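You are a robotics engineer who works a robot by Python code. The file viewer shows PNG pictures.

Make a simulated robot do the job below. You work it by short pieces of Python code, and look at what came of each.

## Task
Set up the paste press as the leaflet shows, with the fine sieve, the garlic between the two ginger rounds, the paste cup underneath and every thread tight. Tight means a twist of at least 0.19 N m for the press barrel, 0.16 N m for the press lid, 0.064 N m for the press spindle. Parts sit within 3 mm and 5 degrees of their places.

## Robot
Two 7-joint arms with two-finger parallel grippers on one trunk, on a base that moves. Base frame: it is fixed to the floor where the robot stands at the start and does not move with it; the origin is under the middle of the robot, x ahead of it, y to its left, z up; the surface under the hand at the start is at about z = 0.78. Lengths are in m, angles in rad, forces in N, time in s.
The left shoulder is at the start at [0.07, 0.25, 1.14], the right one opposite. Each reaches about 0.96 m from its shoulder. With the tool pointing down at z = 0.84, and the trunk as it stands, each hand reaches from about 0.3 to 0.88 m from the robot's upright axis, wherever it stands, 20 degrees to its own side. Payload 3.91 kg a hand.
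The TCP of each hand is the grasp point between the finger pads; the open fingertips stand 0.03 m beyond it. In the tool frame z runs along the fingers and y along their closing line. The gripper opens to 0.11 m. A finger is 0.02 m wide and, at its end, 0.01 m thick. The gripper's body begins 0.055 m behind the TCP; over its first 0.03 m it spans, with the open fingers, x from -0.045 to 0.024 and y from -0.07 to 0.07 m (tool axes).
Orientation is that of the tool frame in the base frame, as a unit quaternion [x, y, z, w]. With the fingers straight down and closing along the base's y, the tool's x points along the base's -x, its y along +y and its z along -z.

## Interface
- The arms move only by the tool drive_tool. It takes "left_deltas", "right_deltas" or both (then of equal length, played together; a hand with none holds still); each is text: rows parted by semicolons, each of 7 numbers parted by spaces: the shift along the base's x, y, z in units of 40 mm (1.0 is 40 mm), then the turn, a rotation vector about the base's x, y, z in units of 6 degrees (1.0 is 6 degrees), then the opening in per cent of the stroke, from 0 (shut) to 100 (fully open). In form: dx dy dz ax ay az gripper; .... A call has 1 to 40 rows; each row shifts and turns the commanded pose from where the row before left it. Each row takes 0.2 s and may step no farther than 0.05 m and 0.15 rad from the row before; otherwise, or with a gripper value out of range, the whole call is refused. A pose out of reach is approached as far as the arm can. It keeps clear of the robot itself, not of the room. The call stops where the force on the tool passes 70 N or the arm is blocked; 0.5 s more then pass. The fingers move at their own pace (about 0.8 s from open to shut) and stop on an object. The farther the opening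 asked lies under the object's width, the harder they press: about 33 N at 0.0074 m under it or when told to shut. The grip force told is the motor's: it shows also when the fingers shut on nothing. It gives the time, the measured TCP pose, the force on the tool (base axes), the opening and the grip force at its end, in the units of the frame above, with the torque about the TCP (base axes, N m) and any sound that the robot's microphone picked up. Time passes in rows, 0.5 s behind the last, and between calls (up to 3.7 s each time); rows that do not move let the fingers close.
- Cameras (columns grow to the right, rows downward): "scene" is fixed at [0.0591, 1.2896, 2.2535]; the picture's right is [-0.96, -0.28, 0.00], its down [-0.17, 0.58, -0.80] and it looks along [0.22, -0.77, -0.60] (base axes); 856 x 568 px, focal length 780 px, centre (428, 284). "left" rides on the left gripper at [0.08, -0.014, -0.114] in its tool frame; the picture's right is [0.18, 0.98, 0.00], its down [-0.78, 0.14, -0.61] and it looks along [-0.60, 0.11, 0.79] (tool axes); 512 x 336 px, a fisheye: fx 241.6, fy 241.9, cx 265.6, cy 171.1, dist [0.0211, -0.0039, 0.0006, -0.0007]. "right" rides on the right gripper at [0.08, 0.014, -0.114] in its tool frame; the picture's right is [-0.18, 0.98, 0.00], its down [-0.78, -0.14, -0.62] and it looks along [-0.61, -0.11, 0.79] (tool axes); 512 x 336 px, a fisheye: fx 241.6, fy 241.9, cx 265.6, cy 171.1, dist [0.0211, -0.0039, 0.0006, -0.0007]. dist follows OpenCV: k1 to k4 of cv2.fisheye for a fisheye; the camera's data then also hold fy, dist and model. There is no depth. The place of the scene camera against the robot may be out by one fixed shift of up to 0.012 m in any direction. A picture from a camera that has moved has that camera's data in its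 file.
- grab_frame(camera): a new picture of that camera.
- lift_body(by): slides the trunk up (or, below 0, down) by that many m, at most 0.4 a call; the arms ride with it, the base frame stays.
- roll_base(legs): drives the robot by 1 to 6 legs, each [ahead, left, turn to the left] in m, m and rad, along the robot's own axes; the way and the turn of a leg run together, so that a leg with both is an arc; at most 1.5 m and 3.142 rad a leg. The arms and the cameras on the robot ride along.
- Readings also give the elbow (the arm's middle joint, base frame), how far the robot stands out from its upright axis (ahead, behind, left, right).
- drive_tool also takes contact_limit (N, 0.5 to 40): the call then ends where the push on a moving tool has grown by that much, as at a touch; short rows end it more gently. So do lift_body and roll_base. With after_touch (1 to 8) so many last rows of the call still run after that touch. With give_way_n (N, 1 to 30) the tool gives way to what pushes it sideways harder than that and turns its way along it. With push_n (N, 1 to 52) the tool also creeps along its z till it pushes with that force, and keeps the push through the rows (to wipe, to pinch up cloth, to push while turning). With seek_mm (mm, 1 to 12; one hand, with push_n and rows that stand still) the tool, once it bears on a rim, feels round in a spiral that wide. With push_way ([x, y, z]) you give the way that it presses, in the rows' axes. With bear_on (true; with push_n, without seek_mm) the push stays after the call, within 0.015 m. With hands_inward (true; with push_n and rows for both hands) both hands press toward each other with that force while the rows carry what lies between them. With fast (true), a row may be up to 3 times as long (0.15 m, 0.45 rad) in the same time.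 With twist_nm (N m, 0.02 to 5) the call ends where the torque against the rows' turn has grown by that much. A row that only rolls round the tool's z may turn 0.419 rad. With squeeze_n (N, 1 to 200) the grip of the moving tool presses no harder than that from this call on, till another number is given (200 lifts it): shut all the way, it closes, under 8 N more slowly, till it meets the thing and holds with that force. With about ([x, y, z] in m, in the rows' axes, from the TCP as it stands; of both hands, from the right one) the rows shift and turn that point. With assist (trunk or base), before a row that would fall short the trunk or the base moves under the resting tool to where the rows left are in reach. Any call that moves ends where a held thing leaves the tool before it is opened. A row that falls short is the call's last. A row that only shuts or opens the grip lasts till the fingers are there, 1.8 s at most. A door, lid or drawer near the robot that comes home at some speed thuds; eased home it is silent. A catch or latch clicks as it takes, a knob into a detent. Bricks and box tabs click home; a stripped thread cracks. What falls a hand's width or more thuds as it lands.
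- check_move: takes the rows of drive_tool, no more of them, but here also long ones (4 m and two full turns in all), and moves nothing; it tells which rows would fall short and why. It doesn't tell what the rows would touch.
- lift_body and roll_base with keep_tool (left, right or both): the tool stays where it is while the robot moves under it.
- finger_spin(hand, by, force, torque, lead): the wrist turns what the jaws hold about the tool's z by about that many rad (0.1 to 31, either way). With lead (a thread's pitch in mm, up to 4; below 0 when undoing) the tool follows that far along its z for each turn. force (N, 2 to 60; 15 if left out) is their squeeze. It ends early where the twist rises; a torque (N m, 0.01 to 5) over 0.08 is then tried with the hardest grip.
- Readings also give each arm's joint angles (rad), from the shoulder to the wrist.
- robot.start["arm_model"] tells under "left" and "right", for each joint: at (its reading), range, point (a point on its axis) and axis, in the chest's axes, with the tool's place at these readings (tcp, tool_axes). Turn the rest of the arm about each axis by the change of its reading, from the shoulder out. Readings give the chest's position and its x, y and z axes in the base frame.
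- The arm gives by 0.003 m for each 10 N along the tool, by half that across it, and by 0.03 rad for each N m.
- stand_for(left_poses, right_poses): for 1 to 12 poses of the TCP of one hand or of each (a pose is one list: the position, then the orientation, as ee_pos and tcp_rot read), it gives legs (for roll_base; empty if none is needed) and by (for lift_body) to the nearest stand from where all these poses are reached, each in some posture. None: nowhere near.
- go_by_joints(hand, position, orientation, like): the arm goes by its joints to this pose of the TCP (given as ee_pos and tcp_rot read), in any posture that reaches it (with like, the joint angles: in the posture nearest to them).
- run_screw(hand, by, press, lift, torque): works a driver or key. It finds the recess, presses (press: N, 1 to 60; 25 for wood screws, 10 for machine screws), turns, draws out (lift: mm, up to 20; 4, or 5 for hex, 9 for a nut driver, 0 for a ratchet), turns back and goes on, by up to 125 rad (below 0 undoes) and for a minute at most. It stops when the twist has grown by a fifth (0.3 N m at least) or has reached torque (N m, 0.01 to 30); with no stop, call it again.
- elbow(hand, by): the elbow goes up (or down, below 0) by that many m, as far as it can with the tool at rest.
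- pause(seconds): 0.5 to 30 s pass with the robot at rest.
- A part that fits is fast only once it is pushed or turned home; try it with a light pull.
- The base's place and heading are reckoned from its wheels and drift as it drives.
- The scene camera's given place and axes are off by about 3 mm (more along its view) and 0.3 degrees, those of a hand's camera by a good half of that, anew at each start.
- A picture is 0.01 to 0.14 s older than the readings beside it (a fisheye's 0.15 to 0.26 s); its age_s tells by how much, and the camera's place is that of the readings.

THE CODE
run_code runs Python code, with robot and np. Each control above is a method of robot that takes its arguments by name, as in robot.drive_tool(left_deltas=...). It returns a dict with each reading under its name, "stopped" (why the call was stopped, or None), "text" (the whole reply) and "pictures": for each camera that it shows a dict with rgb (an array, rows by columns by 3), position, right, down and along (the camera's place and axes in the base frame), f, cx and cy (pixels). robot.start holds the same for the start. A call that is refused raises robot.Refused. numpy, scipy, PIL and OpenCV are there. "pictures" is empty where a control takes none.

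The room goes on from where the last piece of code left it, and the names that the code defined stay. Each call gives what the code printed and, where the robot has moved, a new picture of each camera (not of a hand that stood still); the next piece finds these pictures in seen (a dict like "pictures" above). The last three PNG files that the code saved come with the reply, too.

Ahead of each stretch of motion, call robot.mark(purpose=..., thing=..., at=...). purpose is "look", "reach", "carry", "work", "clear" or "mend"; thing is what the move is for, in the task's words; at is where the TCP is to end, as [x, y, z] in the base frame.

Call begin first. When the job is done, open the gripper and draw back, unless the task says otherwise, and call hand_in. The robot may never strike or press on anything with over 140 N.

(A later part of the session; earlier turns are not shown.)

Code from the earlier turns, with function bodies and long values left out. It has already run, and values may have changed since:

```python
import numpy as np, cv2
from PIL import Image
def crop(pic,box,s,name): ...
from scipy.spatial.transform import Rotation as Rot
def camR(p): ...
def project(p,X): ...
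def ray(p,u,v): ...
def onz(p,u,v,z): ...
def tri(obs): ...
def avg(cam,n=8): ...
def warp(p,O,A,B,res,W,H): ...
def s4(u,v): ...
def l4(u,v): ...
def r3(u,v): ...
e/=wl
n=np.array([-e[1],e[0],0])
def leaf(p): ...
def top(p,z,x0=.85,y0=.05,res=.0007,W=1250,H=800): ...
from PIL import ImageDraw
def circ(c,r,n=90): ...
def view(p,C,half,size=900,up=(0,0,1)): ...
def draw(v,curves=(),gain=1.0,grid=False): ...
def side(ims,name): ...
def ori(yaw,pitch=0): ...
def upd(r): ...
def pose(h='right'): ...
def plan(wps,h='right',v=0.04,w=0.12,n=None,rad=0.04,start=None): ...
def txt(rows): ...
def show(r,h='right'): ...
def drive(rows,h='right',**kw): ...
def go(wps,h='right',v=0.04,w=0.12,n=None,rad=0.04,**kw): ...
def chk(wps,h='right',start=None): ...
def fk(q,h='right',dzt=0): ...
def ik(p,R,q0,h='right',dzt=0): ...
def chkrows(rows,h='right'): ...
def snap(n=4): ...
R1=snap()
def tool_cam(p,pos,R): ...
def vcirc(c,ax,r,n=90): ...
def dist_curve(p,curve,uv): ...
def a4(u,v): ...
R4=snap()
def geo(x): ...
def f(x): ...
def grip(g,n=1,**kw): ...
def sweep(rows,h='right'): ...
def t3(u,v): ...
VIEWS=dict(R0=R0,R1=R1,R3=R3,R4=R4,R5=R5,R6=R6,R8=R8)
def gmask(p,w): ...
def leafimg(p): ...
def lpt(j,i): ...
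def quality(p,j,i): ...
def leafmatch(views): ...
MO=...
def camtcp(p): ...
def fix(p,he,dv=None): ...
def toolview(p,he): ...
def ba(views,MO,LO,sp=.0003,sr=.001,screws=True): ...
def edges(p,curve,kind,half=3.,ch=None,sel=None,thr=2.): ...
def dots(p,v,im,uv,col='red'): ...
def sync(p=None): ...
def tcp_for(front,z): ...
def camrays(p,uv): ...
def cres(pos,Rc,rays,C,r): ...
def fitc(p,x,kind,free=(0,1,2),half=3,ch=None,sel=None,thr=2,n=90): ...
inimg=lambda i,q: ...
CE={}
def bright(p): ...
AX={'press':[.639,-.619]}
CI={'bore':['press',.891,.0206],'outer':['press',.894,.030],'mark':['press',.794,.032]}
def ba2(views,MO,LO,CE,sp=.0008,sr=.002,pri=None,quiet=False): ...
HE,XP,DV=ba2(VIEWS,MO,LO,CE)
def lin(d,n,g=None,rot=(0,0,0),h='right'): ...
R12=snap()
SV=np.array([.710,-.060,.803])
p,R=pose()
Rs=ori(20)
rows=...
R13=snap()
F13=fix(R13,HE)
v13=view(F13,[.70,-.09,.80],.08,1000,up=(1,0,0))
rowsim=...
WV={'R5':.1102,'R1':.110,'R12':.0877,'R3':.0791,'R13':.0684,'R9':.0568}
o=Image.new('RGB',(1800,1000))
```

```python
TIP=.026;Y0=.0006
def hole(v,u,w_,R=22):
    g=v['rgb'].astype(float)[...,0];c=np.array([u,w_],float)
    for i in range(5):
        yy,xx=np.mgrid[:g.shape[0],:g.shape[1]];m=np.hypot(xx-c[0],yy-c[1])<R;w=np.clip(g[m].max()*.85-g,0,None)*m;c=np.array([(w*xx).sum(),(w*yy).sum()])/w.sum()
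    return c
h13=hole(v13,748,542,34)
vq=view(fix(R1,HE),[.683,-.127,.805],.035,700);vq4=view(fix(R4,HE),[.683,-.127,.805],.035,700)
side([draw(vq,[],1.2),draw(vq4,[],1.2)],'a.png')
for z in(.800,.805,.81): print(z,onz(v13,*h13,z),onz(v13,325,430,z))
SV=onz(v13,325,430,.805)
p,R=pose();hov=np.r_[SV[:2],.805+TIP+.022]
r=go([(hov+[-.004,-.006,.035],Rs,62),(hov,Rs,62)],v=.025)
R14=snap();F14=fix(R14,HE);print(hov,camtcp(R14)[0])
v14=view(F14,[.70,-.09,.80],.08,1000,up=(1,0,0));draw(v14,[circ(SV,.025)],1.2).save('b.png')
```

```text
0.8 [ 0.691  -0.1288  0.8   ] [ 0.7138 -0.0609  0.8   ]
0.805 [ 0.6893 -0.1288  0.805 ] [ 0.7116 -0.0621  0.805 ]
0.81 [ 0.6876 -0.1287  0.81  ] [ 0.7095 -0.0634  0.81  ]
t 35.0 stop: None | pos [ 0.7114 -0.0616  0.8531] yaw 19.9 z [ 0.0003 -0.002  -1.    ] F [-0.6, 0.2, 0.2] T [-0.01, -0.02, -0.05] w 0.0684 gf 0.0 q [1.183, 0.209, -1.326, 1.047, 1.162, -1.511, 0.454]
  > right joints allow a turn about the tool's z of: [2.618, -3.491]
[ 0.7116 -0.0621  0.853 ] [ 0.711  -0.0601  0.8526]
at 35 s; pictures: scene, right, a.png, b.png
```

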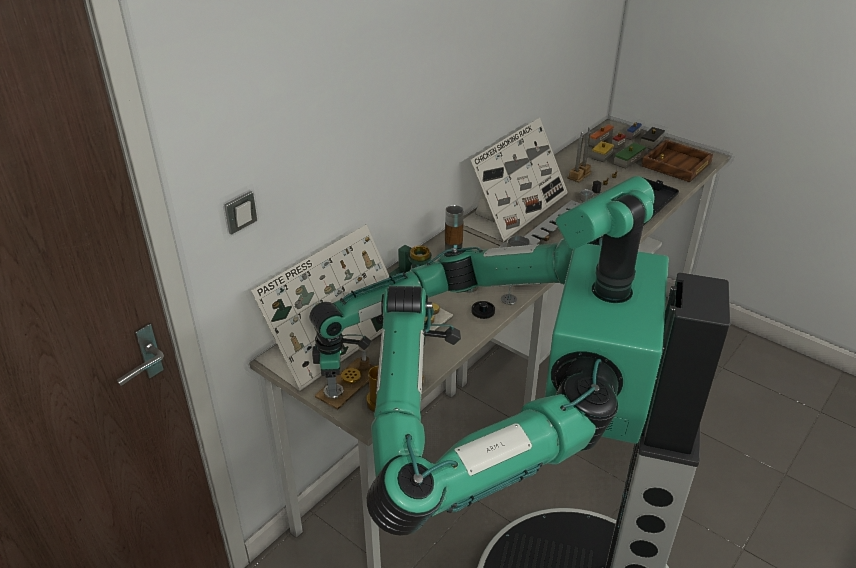

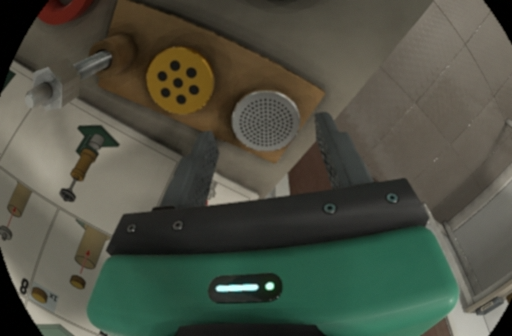

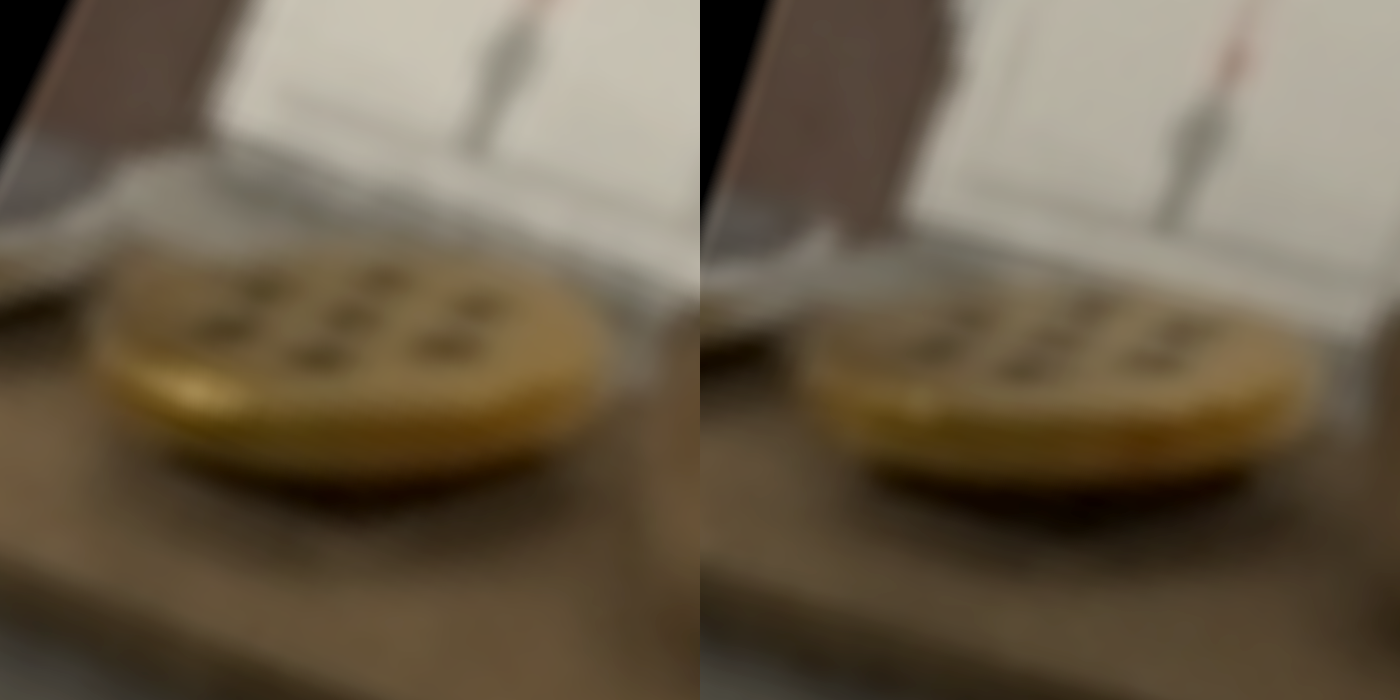

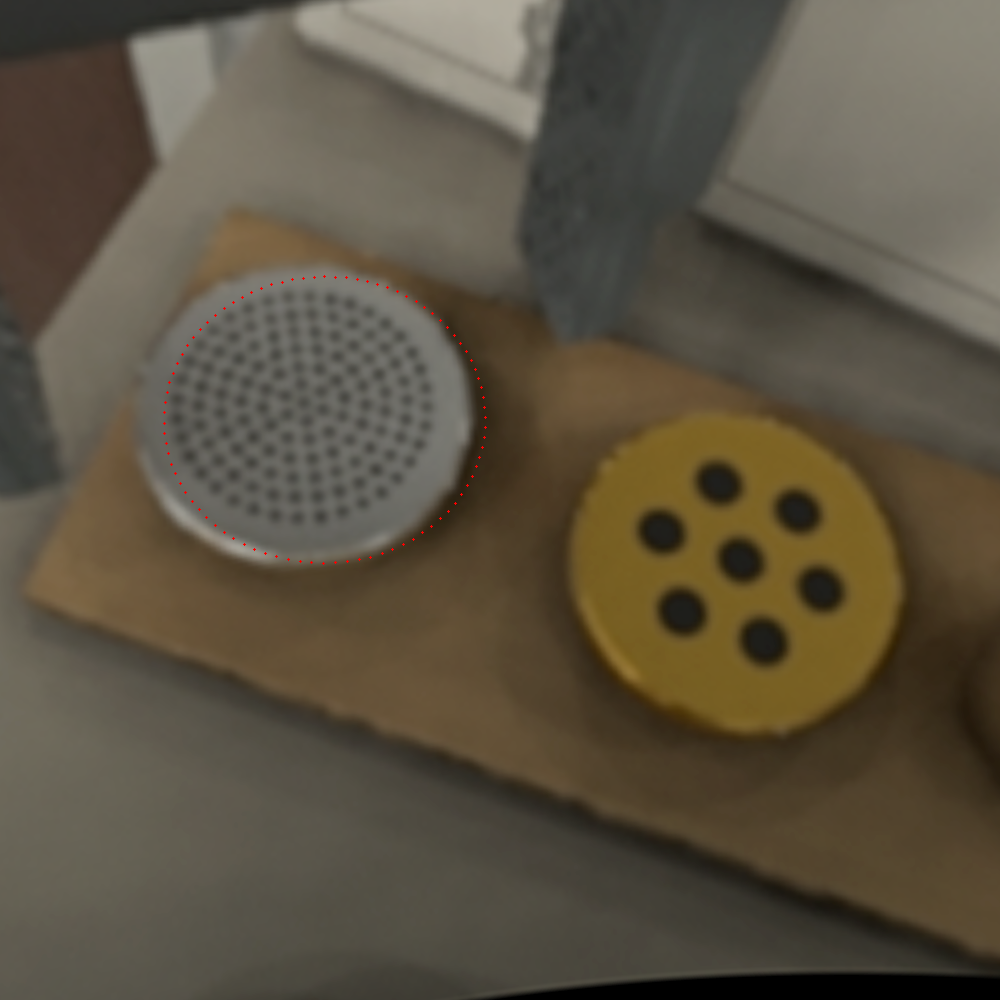

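```python
VIEWS['R14']=R14
def raw(Fk,v,uv): return tuple(project(Fk,Fk['position']+ray(v,*uv)*.2))
H13=[(748,542),(727,463),(810,485),(832,566),(769,623),(685,599),(665,519)]
H14=[(741,560),(719,483),(798,512),(821,590),(764,641),(682,611),(661,531)]
for i in range(7):
    MO['hole%d'%i]=dict(R13=raw(F13,v13,hole(v13,*H13[i],34)),R14=raw(F14,v14,hole(v14,*H14[i],34)))
MO['hole0']['R1']=raw(fix(R1,HE),vq,(348,318));MO['hole0']['R4']=raw(fix(R4,HE),vq4,(358,339))
MO['finec']=dict(R13=raw(F13,v13,(323,424)),R14=raw(F14,v14,(303,408)))
MO['leafBR']['R13']=t3(146,108)
MO['rackFL']=dict(R13=raw(F13,v13,(82,628)),R14=raw(F14,v14,(25,592)))
MO['rackBL']=dict(R13=raw(F13,v13,(254,224)),R14=raw(F14,v14,(229,208)))
LO=leafmatch({k:fix(VIEWS[k],HE) for k in('R1','R3','R4','R5','R8','R12','R13','R14')});print(len(LO),{k:sum(k in o for o in LO.values()) for k in VIEWS})
LO={k:v for i,(k,v) in enumerate(LO.items()) if i%2==0 or 'R14' in v or 'R8' in v}
import time;t0=time.time()
HE2,XP,DV=ba2(VIEWS,MO,LO,CE);print(time.time()-t0)
```

```text
51 {'R0': 0, 'R1': 36, 'R3': 28, 'R4': 36, 'R5': 2, 'R6': 0, 'R8': 17, 'R9': 0, 'R10': 0, 'R11': 0, 'R12': 14, 'R13': 12, 'R14': 5}
he mm [-0.1562  1.5963 -2.2229] deg [ 0.1297 -0.2657  0.0535] sd [0.4768 0.4597 0.8368] [0.0567 0.0738 0.0633] rms 0.5079752715092015
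R0 [0.21 0.29 0.32] [-0.    0.02  0.15]
R1 [ 0.87  0.02 -0.95] [-0.02  0.03 -0.06]
R3 [ 0.05 -0.16  0.59] [ 0.   -0.06 -0.01]
R4 [0.04 0.54 0.45] [-0.09 -0.07 -0.  ]
R5 [-0.92 -1.87  0.53] [ 0.    0.02 -0.09]
R6 [ 0.01 -0.39  0.05] [0.   0.03 0.02]
R8 [-0.39 -2.13 -0.75] [ 0.07  0.03 -0.06]
R9 [-1.16  1.68 -0.32] [ 0.   -0.06 -0.04]
R10 [0.33 0.42 0.84] [-0.06  0.04  0.  ]
R11 [ 1.54 -0.09 -0.98] [-0.  0.  0.]
R12 [ 0.39 -0.1   0.21] [-0.04 -0.03 -0.07]
R13 [-0.41  1.35  0.16] [ 0.07  0.   -0.1 ]
R14 [-0.38 -0.19 -0.31] [-0.02  0.02  0.03]
press [ 0.6387 -0.6204] [0.6764 0.5135]
bore [0.8895 0.0208] [0.7572 0.084 ]
outer [0.8923 0.0301] [0.7552 0.12  ]
mark [0.7954 0.0297] [0.8079 0.1005]
ginger1 [ 0.5538 -0.4695  0.8043] {'R0': [0.5, 0.2], 'R1': [-0.1, -0.2], 'R4': [0.4, 0.1], 'R5': [-0.0, 0.1], 'R6': [-0.4, -0.2]}
ginger2 [ 0.5546 -0.4192  0.805 ] {'R1': [-0.2, 0.2], 'R4': [0.4, 0.0], 'R5': [-0.1, -0.3], 'R6': [0.0, 0.1]}
clothC [ 0.494  -0.4721  0.7871] {'R0': [0.2, -0.4], 'R1': [0.2, -0.4], 'R4': [-0.6, -0.8], 'R5': [-0.4, 0.7], 'R6': [0.1, 0.2]}
leafBR [ 0.6271 -0.4309  0.7867] {'R0': [-1.0, -0.5], 'R1': [-0.2, -0.1], 'R4': [-0.1, -0.0], 'R5': [0.5, -0.3], 'R8': [-1.0, -0.2], 'R13': [-0.6, -0.1]}
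plateFR [ 0.5592 -0.6605  0.7915] {'R0': [-1.3, 0.9], 'R4': [-0.4, 0.1], 'R8': [0.3, -0.1], 'R9': [-0.7, 0.4]}
plateBL [ 0.7443 -0.5912  0.7923] {'R1': [0.3, -0.1], 'R4': [-0.1, -0.3], 'R5': [-0.5, 0.3], 'R8': [-0.3, 0.2], 'R9': [0.1, -0.0]}
stub [ 0.4803 -0.7519  0.8063] {'R0': [-0.5, -0.2], 'R1': [-0.1, 0.6], 'R4': [-0.2, 0.2], 'R8': [-0.8, 0.5], 'R9': [-0.0, -0.2]}
pknob [ 0.4835 -0.6292  0.8437] {'R0': [-0.4, 1.0], 'R1': [0.3, -0.8], 'R4': [-0.2, 0.5], 'R8': [0.1, 0.3]}
foot [ 0.8002 -0.5117  0.7827] {'R5': [-0.5, 0.1], 'R6': [0.2, -0.2], 'R8': [-0.2, 0.2], 'R9': [0.1, -0.1]}
hole0 [ 0.6885 -0.1269  0.8051] {'R13': [0.5, 0.0], 'R14': [-0.0, -0.1], 'R1': [-0.3, 0.1], 'R4': [-0.2, 0.2]}
hole1 [ 0.7021 -0.1249  0.8033] {'R13': [0.0, -0.0], 'R14': [0.0, 0.0]}
hole2 [ 0.6978 -0.1375  0.8031] {'R13': [-0.0, 0.0], 'R14': [0.0, -0.0]}
hole3 [ 0.6849 -0.1399  0.8033] {'R13': [-0.0, 0.0], 'R14': [0.0, -0.0]}
hole4 [ 0.6763 -0.13    0.8034] {'R13': [-0.0, 0.0], 'R14': [0.0, -0.0]}
hole5 [ 0.6805 -0.1176  0.8035] {'R13': [0.0, -0.0], 'R14': [-0.0, 0.0]}
hole6 [ 0.6935 -0.1151  0.8032] {'R13': [0.0, -0.0], 'R14': [-0.0, 0.0]}
finec [ 0.7175 -0.0577  0.7923] {'R13': [-0.0, -0.1], 'R14': [0.0, 0.1]}
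rackFL [ 0.6858 -0.0155  0.7857] {'R13': [-0.1, 0.2], 'R14': [0.0, -0.1]}
rackBL [ 0.7627 -0.0408  0.7834] {'R13': [0.2, 0.4], 'R14': [-0.1, -0.2]}
30.364308834075928
at 35 s; pictures: none, as the robot has not moved
```

```python
HE=HE2.copy();TIP=.0274
MO.pop('finec');
F14=fix(R14,HE,DV['R14']);t,R=camtcp(R14);t=t+DV['R14'][:3];R=Rot.from_rotvec(DV['R14'][3:])*R
for z in(.8025,.8042,.806):
    xs,Es=fitc(F14,[.712,-.059,z,.0255],-1,(0,1,3),4,ch=(-.6,0,1.2),sel=inimg,thr=1.5);print(xs,len(Es),R.inv().apply(xs[:3]-t))
v14=view(F14,[.712,-.059,.803],.04,800,up=(1,0,0))
im=draw(v14,[circ(xs[:3],xs[3]),circ(xs[:3],.0195)],1.2);dots(F14,v14,im,Es,'yellow');im.save('a.png')
print(t,R.as_matrix())
```

```text
[ 0.7126 -0.0588  0.8025  0.0263] 82 [-0.0025  0.0008  0.0498]
[ 0.7118 -0.0589  0.8042  0.026 ] 82 [-0.0017  0.0009  0.0481]
[ 0.7109 -0.0591  0.806   0.0257] 82 [-0.0008  0.0011  0.0463]
[ 0.7106 -0.0603  0.8523] [[-0.9393 -0.343  -0.0011]
 [-0.343   0.9393 -0.0006]
 [ 0.0013 -0.0001 -1.    ]]
at 35 s; pictures: a.png
```

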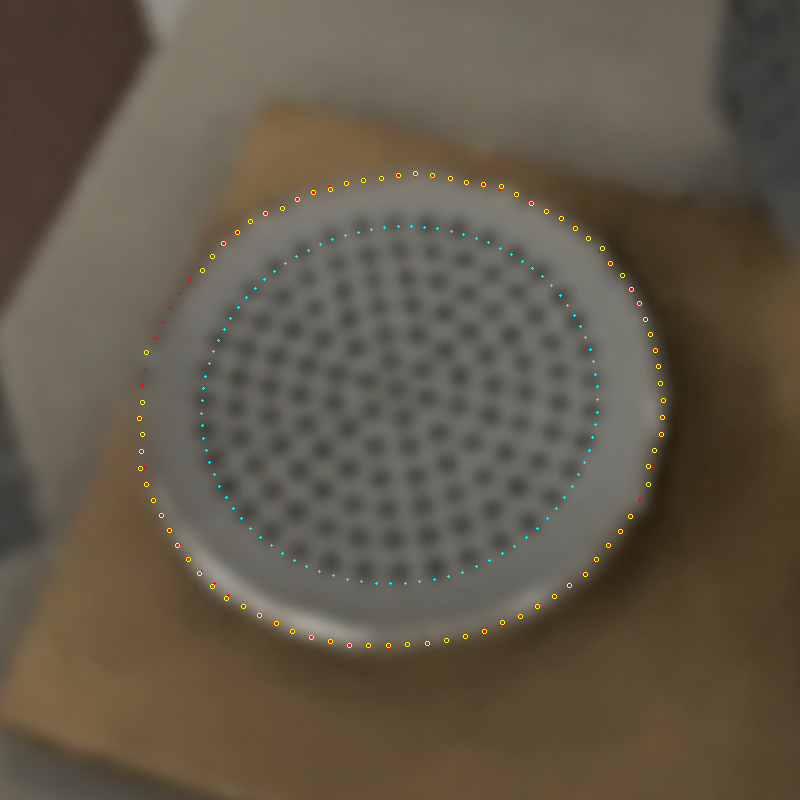

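```python
d=np.array([.0022,.0012,-.0251])
p,R=pose()
r=drive(plan([(p+d,None,56)],v=.008))
r=grip(0,squeeze_n=15)
R15=snap();T15=toolview(R15,HE)
def tcirc(c,r,n=90): return circ(c,r,n)
vt=view(T15,[0,0,.024],.045,900,up=(0,0,-1))
draw(vt,[circ([0,Y0,.0229],.0255),circ([0,Y0,.0229],.0195)],1.3).save('a.png')
```

```text
t 36.6 stop: None | pos [ 0.7129 -0.0607  0.8279] yaw 19.9 z [ 0.0023 -0.0016 -1.    ] F [-0.3, 0.3, -0.6] T [-0.01, 0.04, 0.04] w 0.0623 gf 0.0 q [1.155, 0.19, -1.333, 0.998, 1.141, -1.471, 0.431]
  > right joints allow a turn about the tool's z of: [3.142, -3.316]
t 37.7 stop: None | pos [ 0.7134 -0.0591  0.8278] yaw 19.9 z [ 0.0086 -0.0026 -1.    ] F [-0.8, 0.1, 1.1] T [0.02, 0.01, 0.03] w 0.0511 gf 13.5 q [1.155, 0.188, -1.333, 1.0, 1.136, -1.468, 0.435]
  > right joints allow a turn about the tool's z of: [3.142, -3.316]
at 38 s; pictures: scene, right, a.png
```

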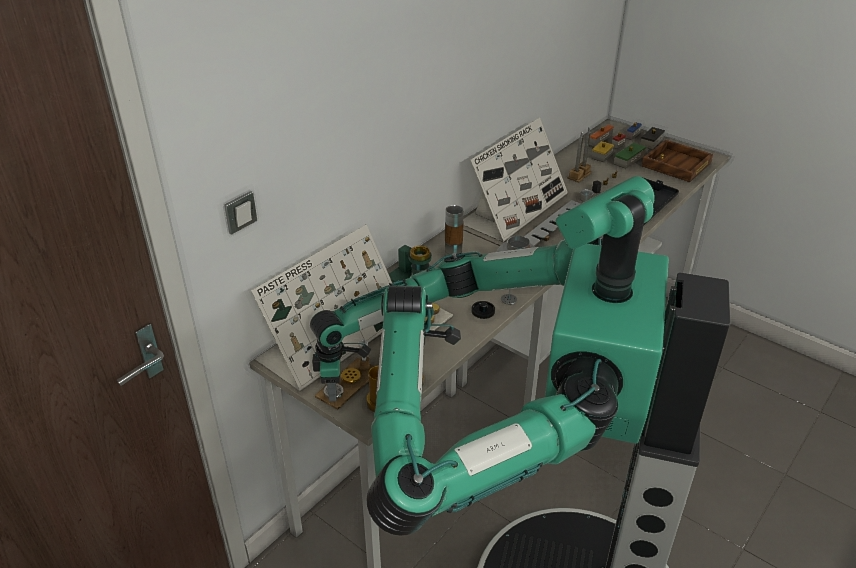

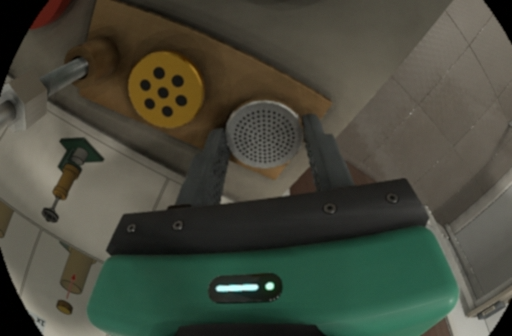

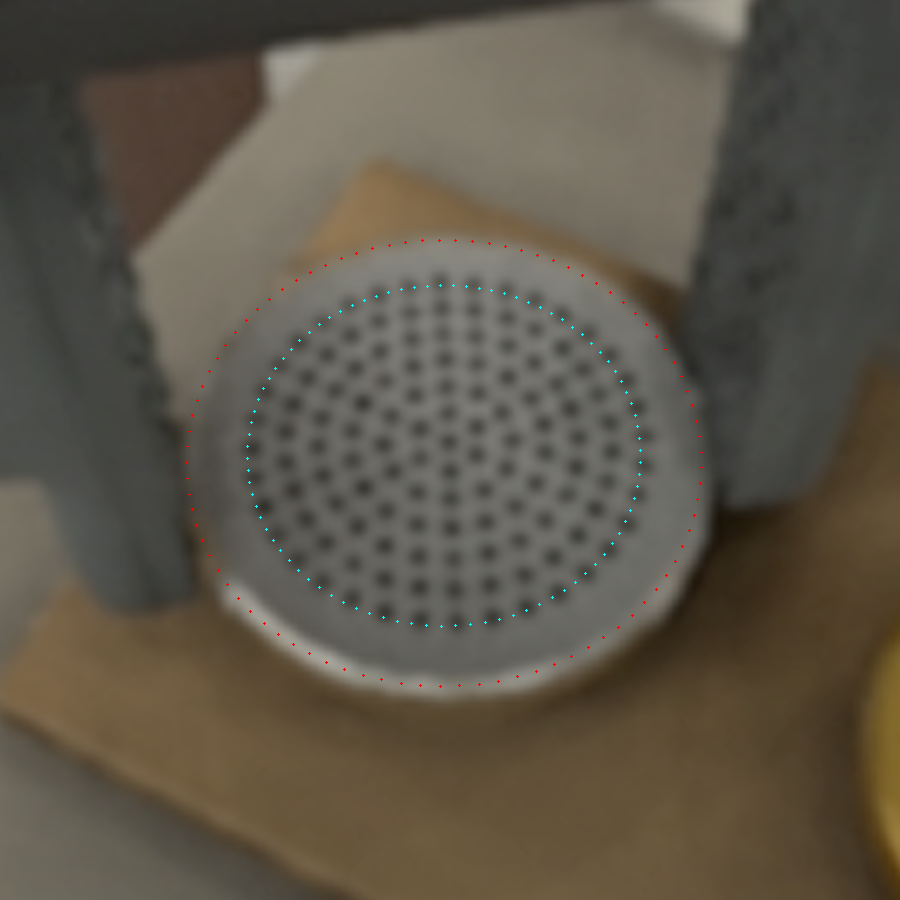

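```python
PR=np.r_[AX['press'],0];RP=ori(-25)
p,R=pose()
robot.mark(purpose='carry',thing='fine sieve',at=[float(x) for x in PR+[0,0,.92]])
rows=plan([(np.r_[p[:2],.965],Rs,0),([.635,-.40,.975],ori(-8),0),(PR+[0,0,.975],RP,0),(PR+[0,0,.938],RP,0)],rad=.05)
chkrows(rows);r=drive(rows)
R16=snap();F16=fix(R16,HE);t,R=camtcp(R16);print(t)
v16=view(F16,PR+[0,0,.895],.05,1000)
draw(v16,[circ(PR+[0,0,.8923],.0301),vcirc(t+R.apply([-.0003,.0001,.0229]),R.apply([0,0,1]),.0195)],1.3).save('a.png')
```

```text
every row is in reach
t 43.1 stop: None | pos [ 0.6384 -0.619   0.9396] yaw -24.7 z [ 0.0009  0.0039 -1.    ] F [0.1, 0.3, -0.7] T [0.01, 0.02, 0.0] w 0.0511 gf 12.0 q [1.136, 1.061, -1.091, 1.082, 1.346, -1.553, 0.403]
  > right joints allow a turn about the tool's z of: [2.618, -3.316]
[ 0.6383 -0.621   0.9381]
at 43 s; pictures: scene, right, a.png
```

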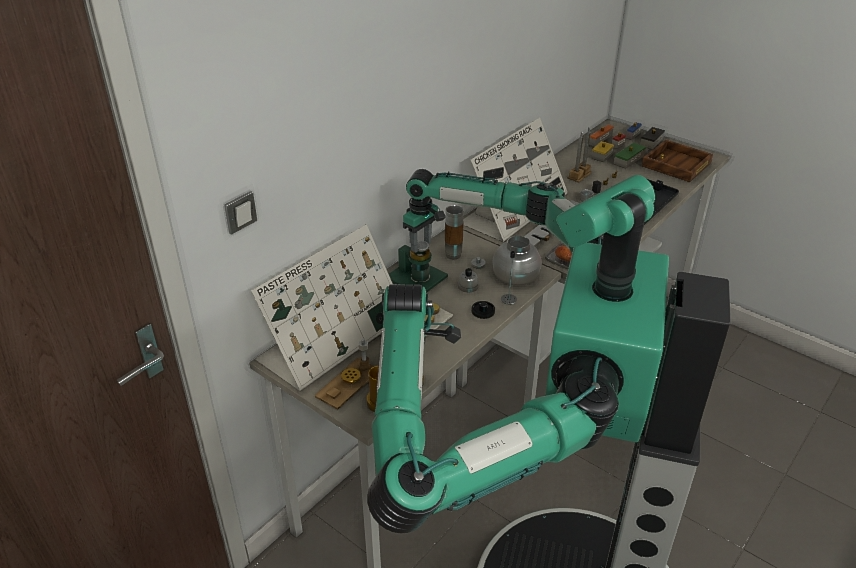

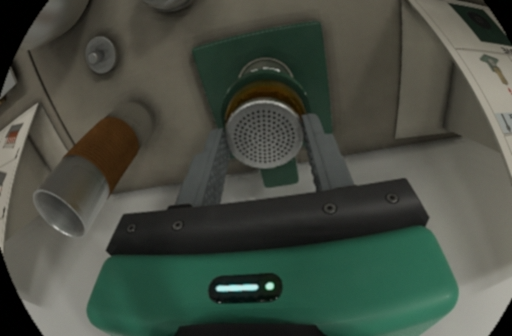

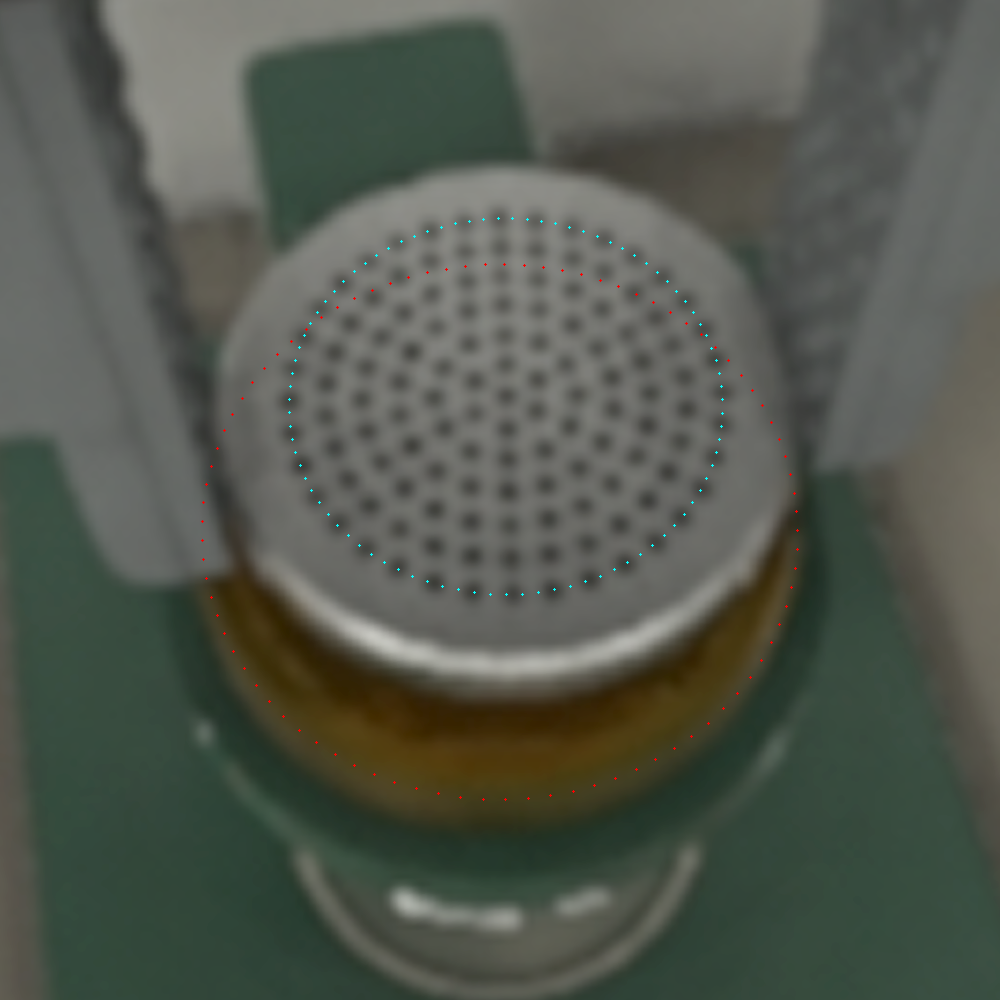

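```python
VIEWS['R16']=R16
R16=avg('right',12);F16=fix(R16,HE)
v16=view(F16,PR+[0,0,.875],.045,1200)
a=v16['rgb'].astype(float);vv=dict(v16);vv['rgb']=np.clip(a*2.3,0,255).astype(np.uint8)
def front(C,Fk,ang):
    dc=Fk['position'][:2]-np.asarray(C)[:2];a0=np.arctan2(dc[1],dc[0])
    return lambda i,q,n=90: abs((i/(n-1)*2*np.pi-a0+np.pi)%(2*np.pi)-np.pi)<np.radians(ang)
xm,Em=fitc(F16,[PR[0],PR[1],.7954,.0297],'ridge',(0,1),2.5,ch=(1,0,0),sel=front(PR,F16,75),thr=6);print('mark',xm,len(Em))
xb,Eb=fitc(F16,[PR[0],PR[1],.8895,.0208],1,(0,1),2.5,ch=(1,0,0),sel=front(PR,F16,50),thr=1);print('bore',xb,len(Eb))
im=draw(vv,[circ([xb[0],xb[1],.8923],.0301),circ([xb[0],xb[1],.8895],.0208),circ([xb[0],xb[1],.7954],.0297),circ([xb[0],xb[1],.8923],.0264)],1.0)
dots(F16,v16,im,Em,'white');dots(F16,v16,im,Eb,'white');im.save('a.png')
# sieve in hand from its outer ring of holes
T16=toolview(R16,HE)
xs,Es=fitc(T16,[0,0,.0229,.0195],'ridge',(0,1,3),1.2,ch=(-1,0,0),thr=8,n=200);print('holes ring',xs,len(Es))
print('sieve world',t+R.apply(xs[:3]))
```

```text
mark [ 0.64   -0.6207  0.7954  0.0297] 37
bore [ 0.6369 -0.6187  0.8895  0.0208] 9
holes ring [-0.0004  0.0001  0.0229  0.0194] 146
sieve world [ 0.6386 -0.621   0.9152]
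at 43 s; pictures: a.png
```

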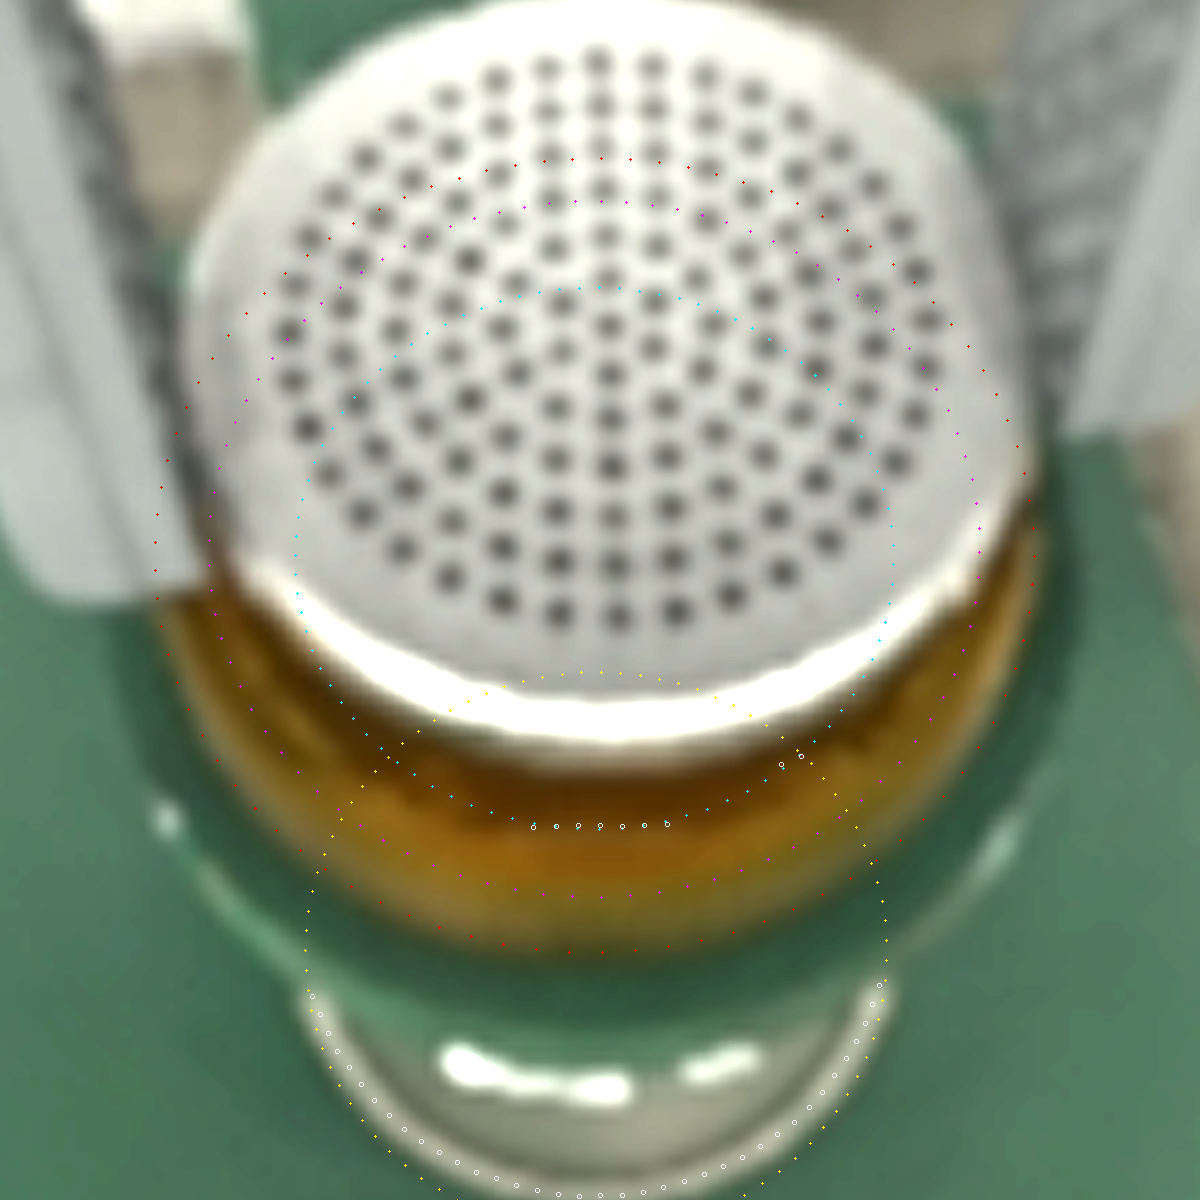

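```python
VIEWS['R16']=R16
CI['sbot']=['press',.879,.030]
ims=[]
for k in('R8','R9','R10','R12','R16'):
    Fk=fix(VIEWS[k],HE,DV.get(k))
    ang={'R16':62,'R10':35}.get(k,50)
    x,E=fitc(Fk,[PR[0],PR[1],.879,.030],-1,(0,1,2) if k=='R16' else (2,),4,ch=(1,-1,0),sel=front(PR,Fk,ang),thr=1);print(k,x,len(E))
    if k!='R10': CE[(k,'sbot')]=E
    v=view(Fk,PR+[0,0,.87],.045,450);im=draw(v,[],1.6);dots(Fk,v,im,E,'red');ims.append(im)
CE[('R16','mark')]=Em
Fk=fix(R12,HE,DV['R12']);x,E=fitc(Fk,[PR[0],PR[1],.7954,.0297],'ridge',(0,1),2,ch=(1,0,0),sel=front(PR,Fk,85),thr=6);print(x,len(E));CE[('R12','mark')]=E
x,E=fitc(Fk,[PR[0],PR[1],.8923,.0301],-1,(0,1),2,ch=(1,0,-1),sel=inimg);print(x,len(E));CE[('R12','outer')]=E
side(ims,'a.png')
# plate rectified in several views
ims=[]
for k in('R12','R16'):
    Fk=fix(VIEWS[k],HE,DV.get(k));g=warp(Fk,PR+[0,0,.7935]+n*.12-e*.1,e,-n,.00025,800,900);ims.append(Image.fromarray((255*(g/255.)**(1/1.4)).astype(np.uint8)))
side(ims,'b.png')
```

```text
R8 [ 0.6387 -0.6204  0.8763  0.03  ] 22
R9 [ 0.6387 -0.6204  0.8756  0.03  ] 20
R10 [ 0.6387 -0.6204  0.8852  0.03  ] 7
R12 [ 0.6387 -0.6204  0.8761  0.03  ] 19
R16 [ 0.6384 -0.6192  0.8841  0.03  ] 28
[ 0.638  -0.6199  0.7954  0.0297] 42
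[ 0.6387 -0.6203  0.8923  0.0301] 80
at 43 s; pictures: b.png
```

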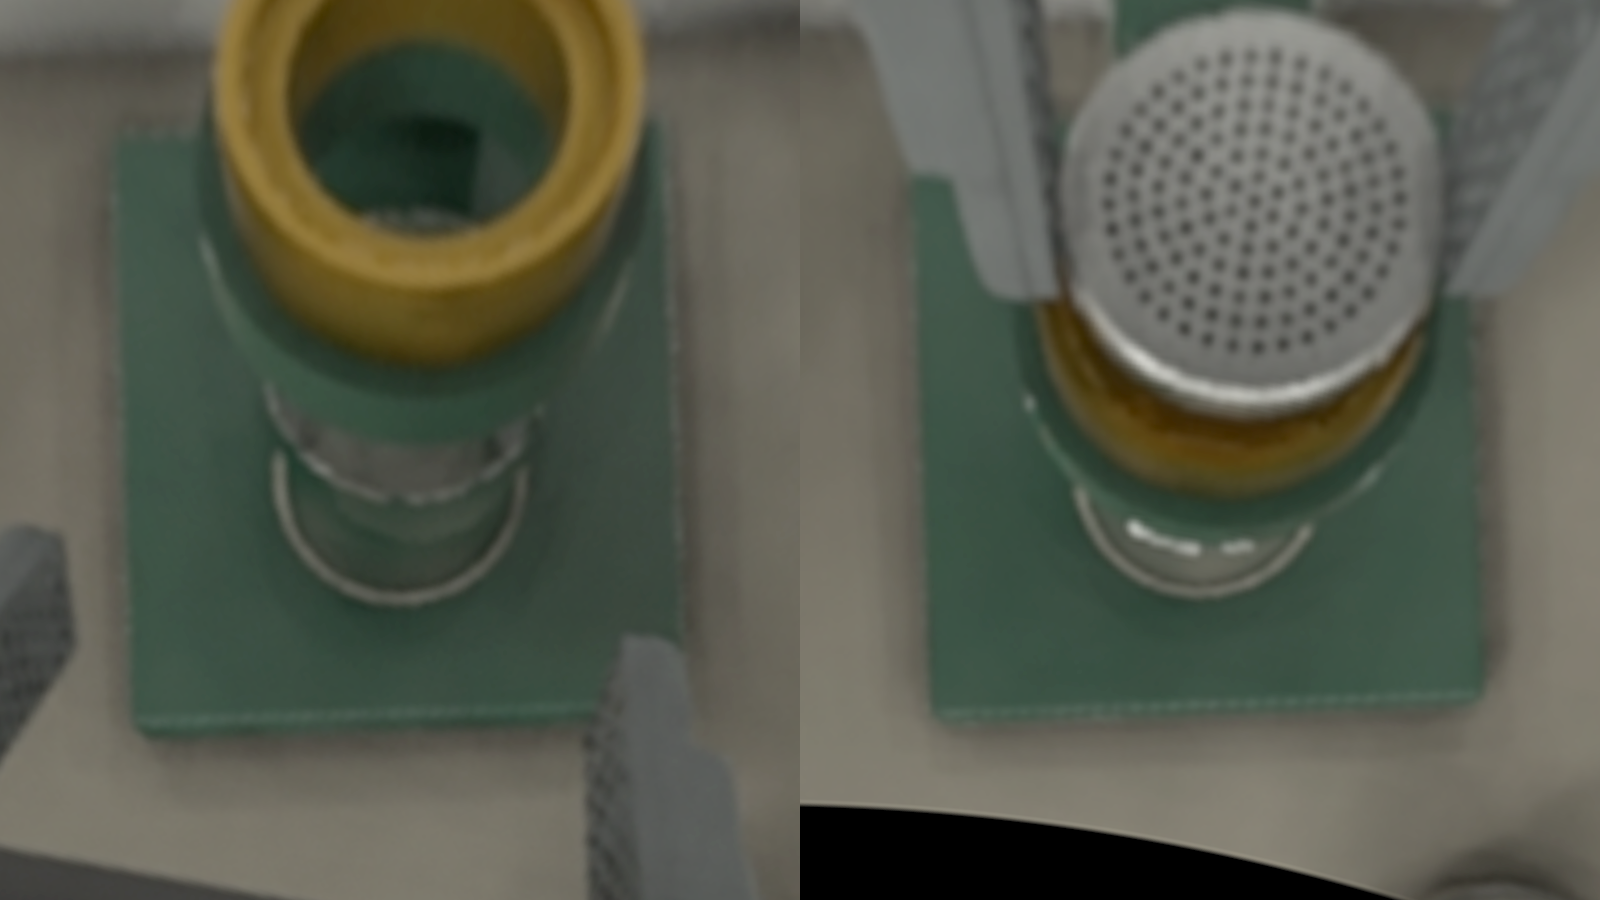

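```python
rows=np.r_[lin([.0012,.0003,-.008],2),lin([0,0,-.005],2),lin([0,0,-.009],10)]
r=drive(rows,contact_limit=2.5)
R17=avg('right',10);F17=fix(R17,HE);t,R=camtcp(R17);print(t)
T17=toolview(R17,HE)
xs,Es=fitc(T17,[0,0,.0229,.0194],'ridge',(0,1,2),1.2,ch=(-1,0,0),thr=8,n=200);print('holes ring',xs,len(Es))
sc=t+R.apply(xs[:3]);print(sc)
v17=view(F17,sc,.042,1200)
draw(v17,[circ(sc-[0,0,.0045],.0301),circ(sc,.0255),circ([sc[0],sc[1],sc[2]-.0045-.0163],.030),circ([sc[0],sc[1],sc[2]-.0045-.0969],.0297)],1.6).save('a.png')
```

```text
t 45.5 stop: stopped in row 10 (right hand): the force on the tool changed by as much as was asked; the commanded pose now lies on the row's line, as far along as the tool got | pos [ 0.6387 -0.6208  0.9212] yaw -24.7 z [-0.0011  0.0043 -1.    ] F [-0.5, -0.2, -0.6] T [0.0, -0.05, 0.01] w 0.0511 gf 12.5 q [1.115, 1.045, -1.091, 1.058, 1.342, -1.527, 0.393]
  > right joints allow a turn about the tool's z of: [2.618, -3.316]
  > stopped in row 10 (right hand): the force on the tool changed by as much as was asked; the commanded pose now lies on the row's line, as far along as the tool got
[ 0.6389 -0.6197  0.9216]
holes ring [-0.0002  0.0001  0.0226  0.0194] 148
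[ 0.6391 -0.6196  0.899 ]
at 46 s; pictures: scene, right, a.png
```

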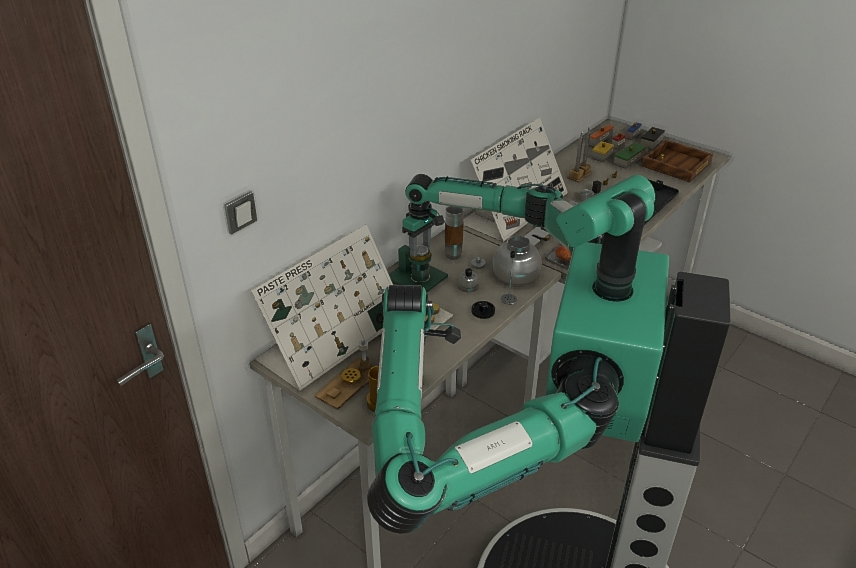

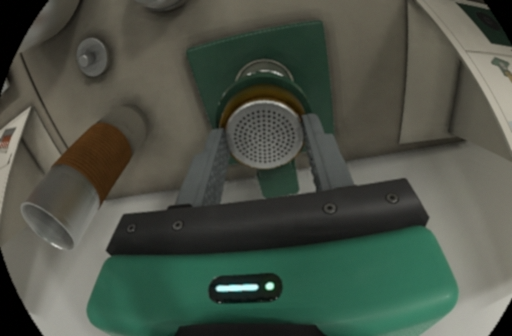

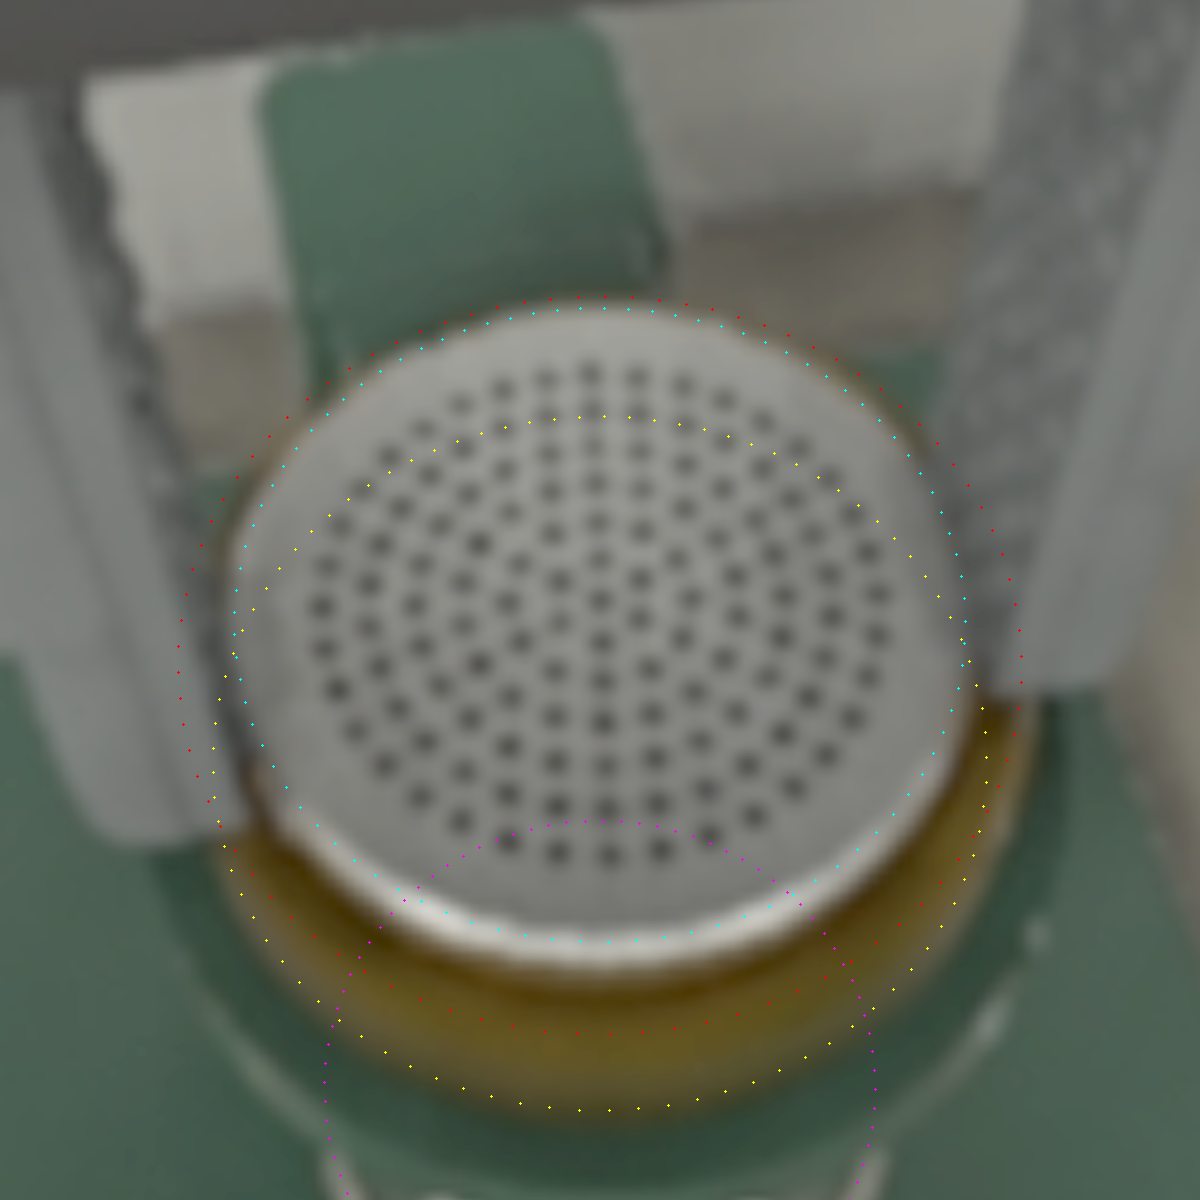

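```python
p,R=pose();robot.mark(purpose='clear',thing='fine sieve',at=[float(x) for x in p+[0,0,.04]])
r=drive(np.r_[lin([0,0,0],1,66),plan([(p+[0,0,.04],None,66)],v=.02,start=(p,R,66))])
R18=avg('right',10);F18=fix(R18,HE)
xs,Es=fitc(F18,[.639,-.620,.896,.0194],'ridge',(0,1,2),2,ch=(-1,0,0),thr=4,n=200);print('holes ring',xs,len(Es))
xo,Eo=fitc(F18,[.639,-.620,.8923,.0301],-1,(0,1,2),2.5,ch=(1,0,-1),sel=lambda i,q:not front(PR,F18,75)(i,q));print('outer',xo,len(Eo))
v18=view(F18,PR+[0,0,.89],.042,1200)
im=draw(v18,[circ(xs[:3],.0194),circ(xs[:3],.0255),circ(xo[:3],.0301),circ(xo[:3],.0264)],1.5);im.save('a.png')
```

```text
t 47.4 stop: None | pos [ 0.6391 -0.6205  0.9634] yaw -24.7 z [-0.0011  0.0043 -1.    ] F [-0.9, -0.6, -0.1] T [-0.03, 0.02, 0.0] w 0.0721 gf 0.0 q [1.164, 1.061, -1.068, 1.086, 1.337, -1.604, 0.403]
  > right joints allow a turn about the tool's z of: [2.618, -3.316]
holes ring [ 0.6395 -0.6206  0.8964  0.0194] 199
outer [ 0.6387 -0.62    0.8957  0.0301] 53
at 47 s; pictures: scene, right, a.png
```

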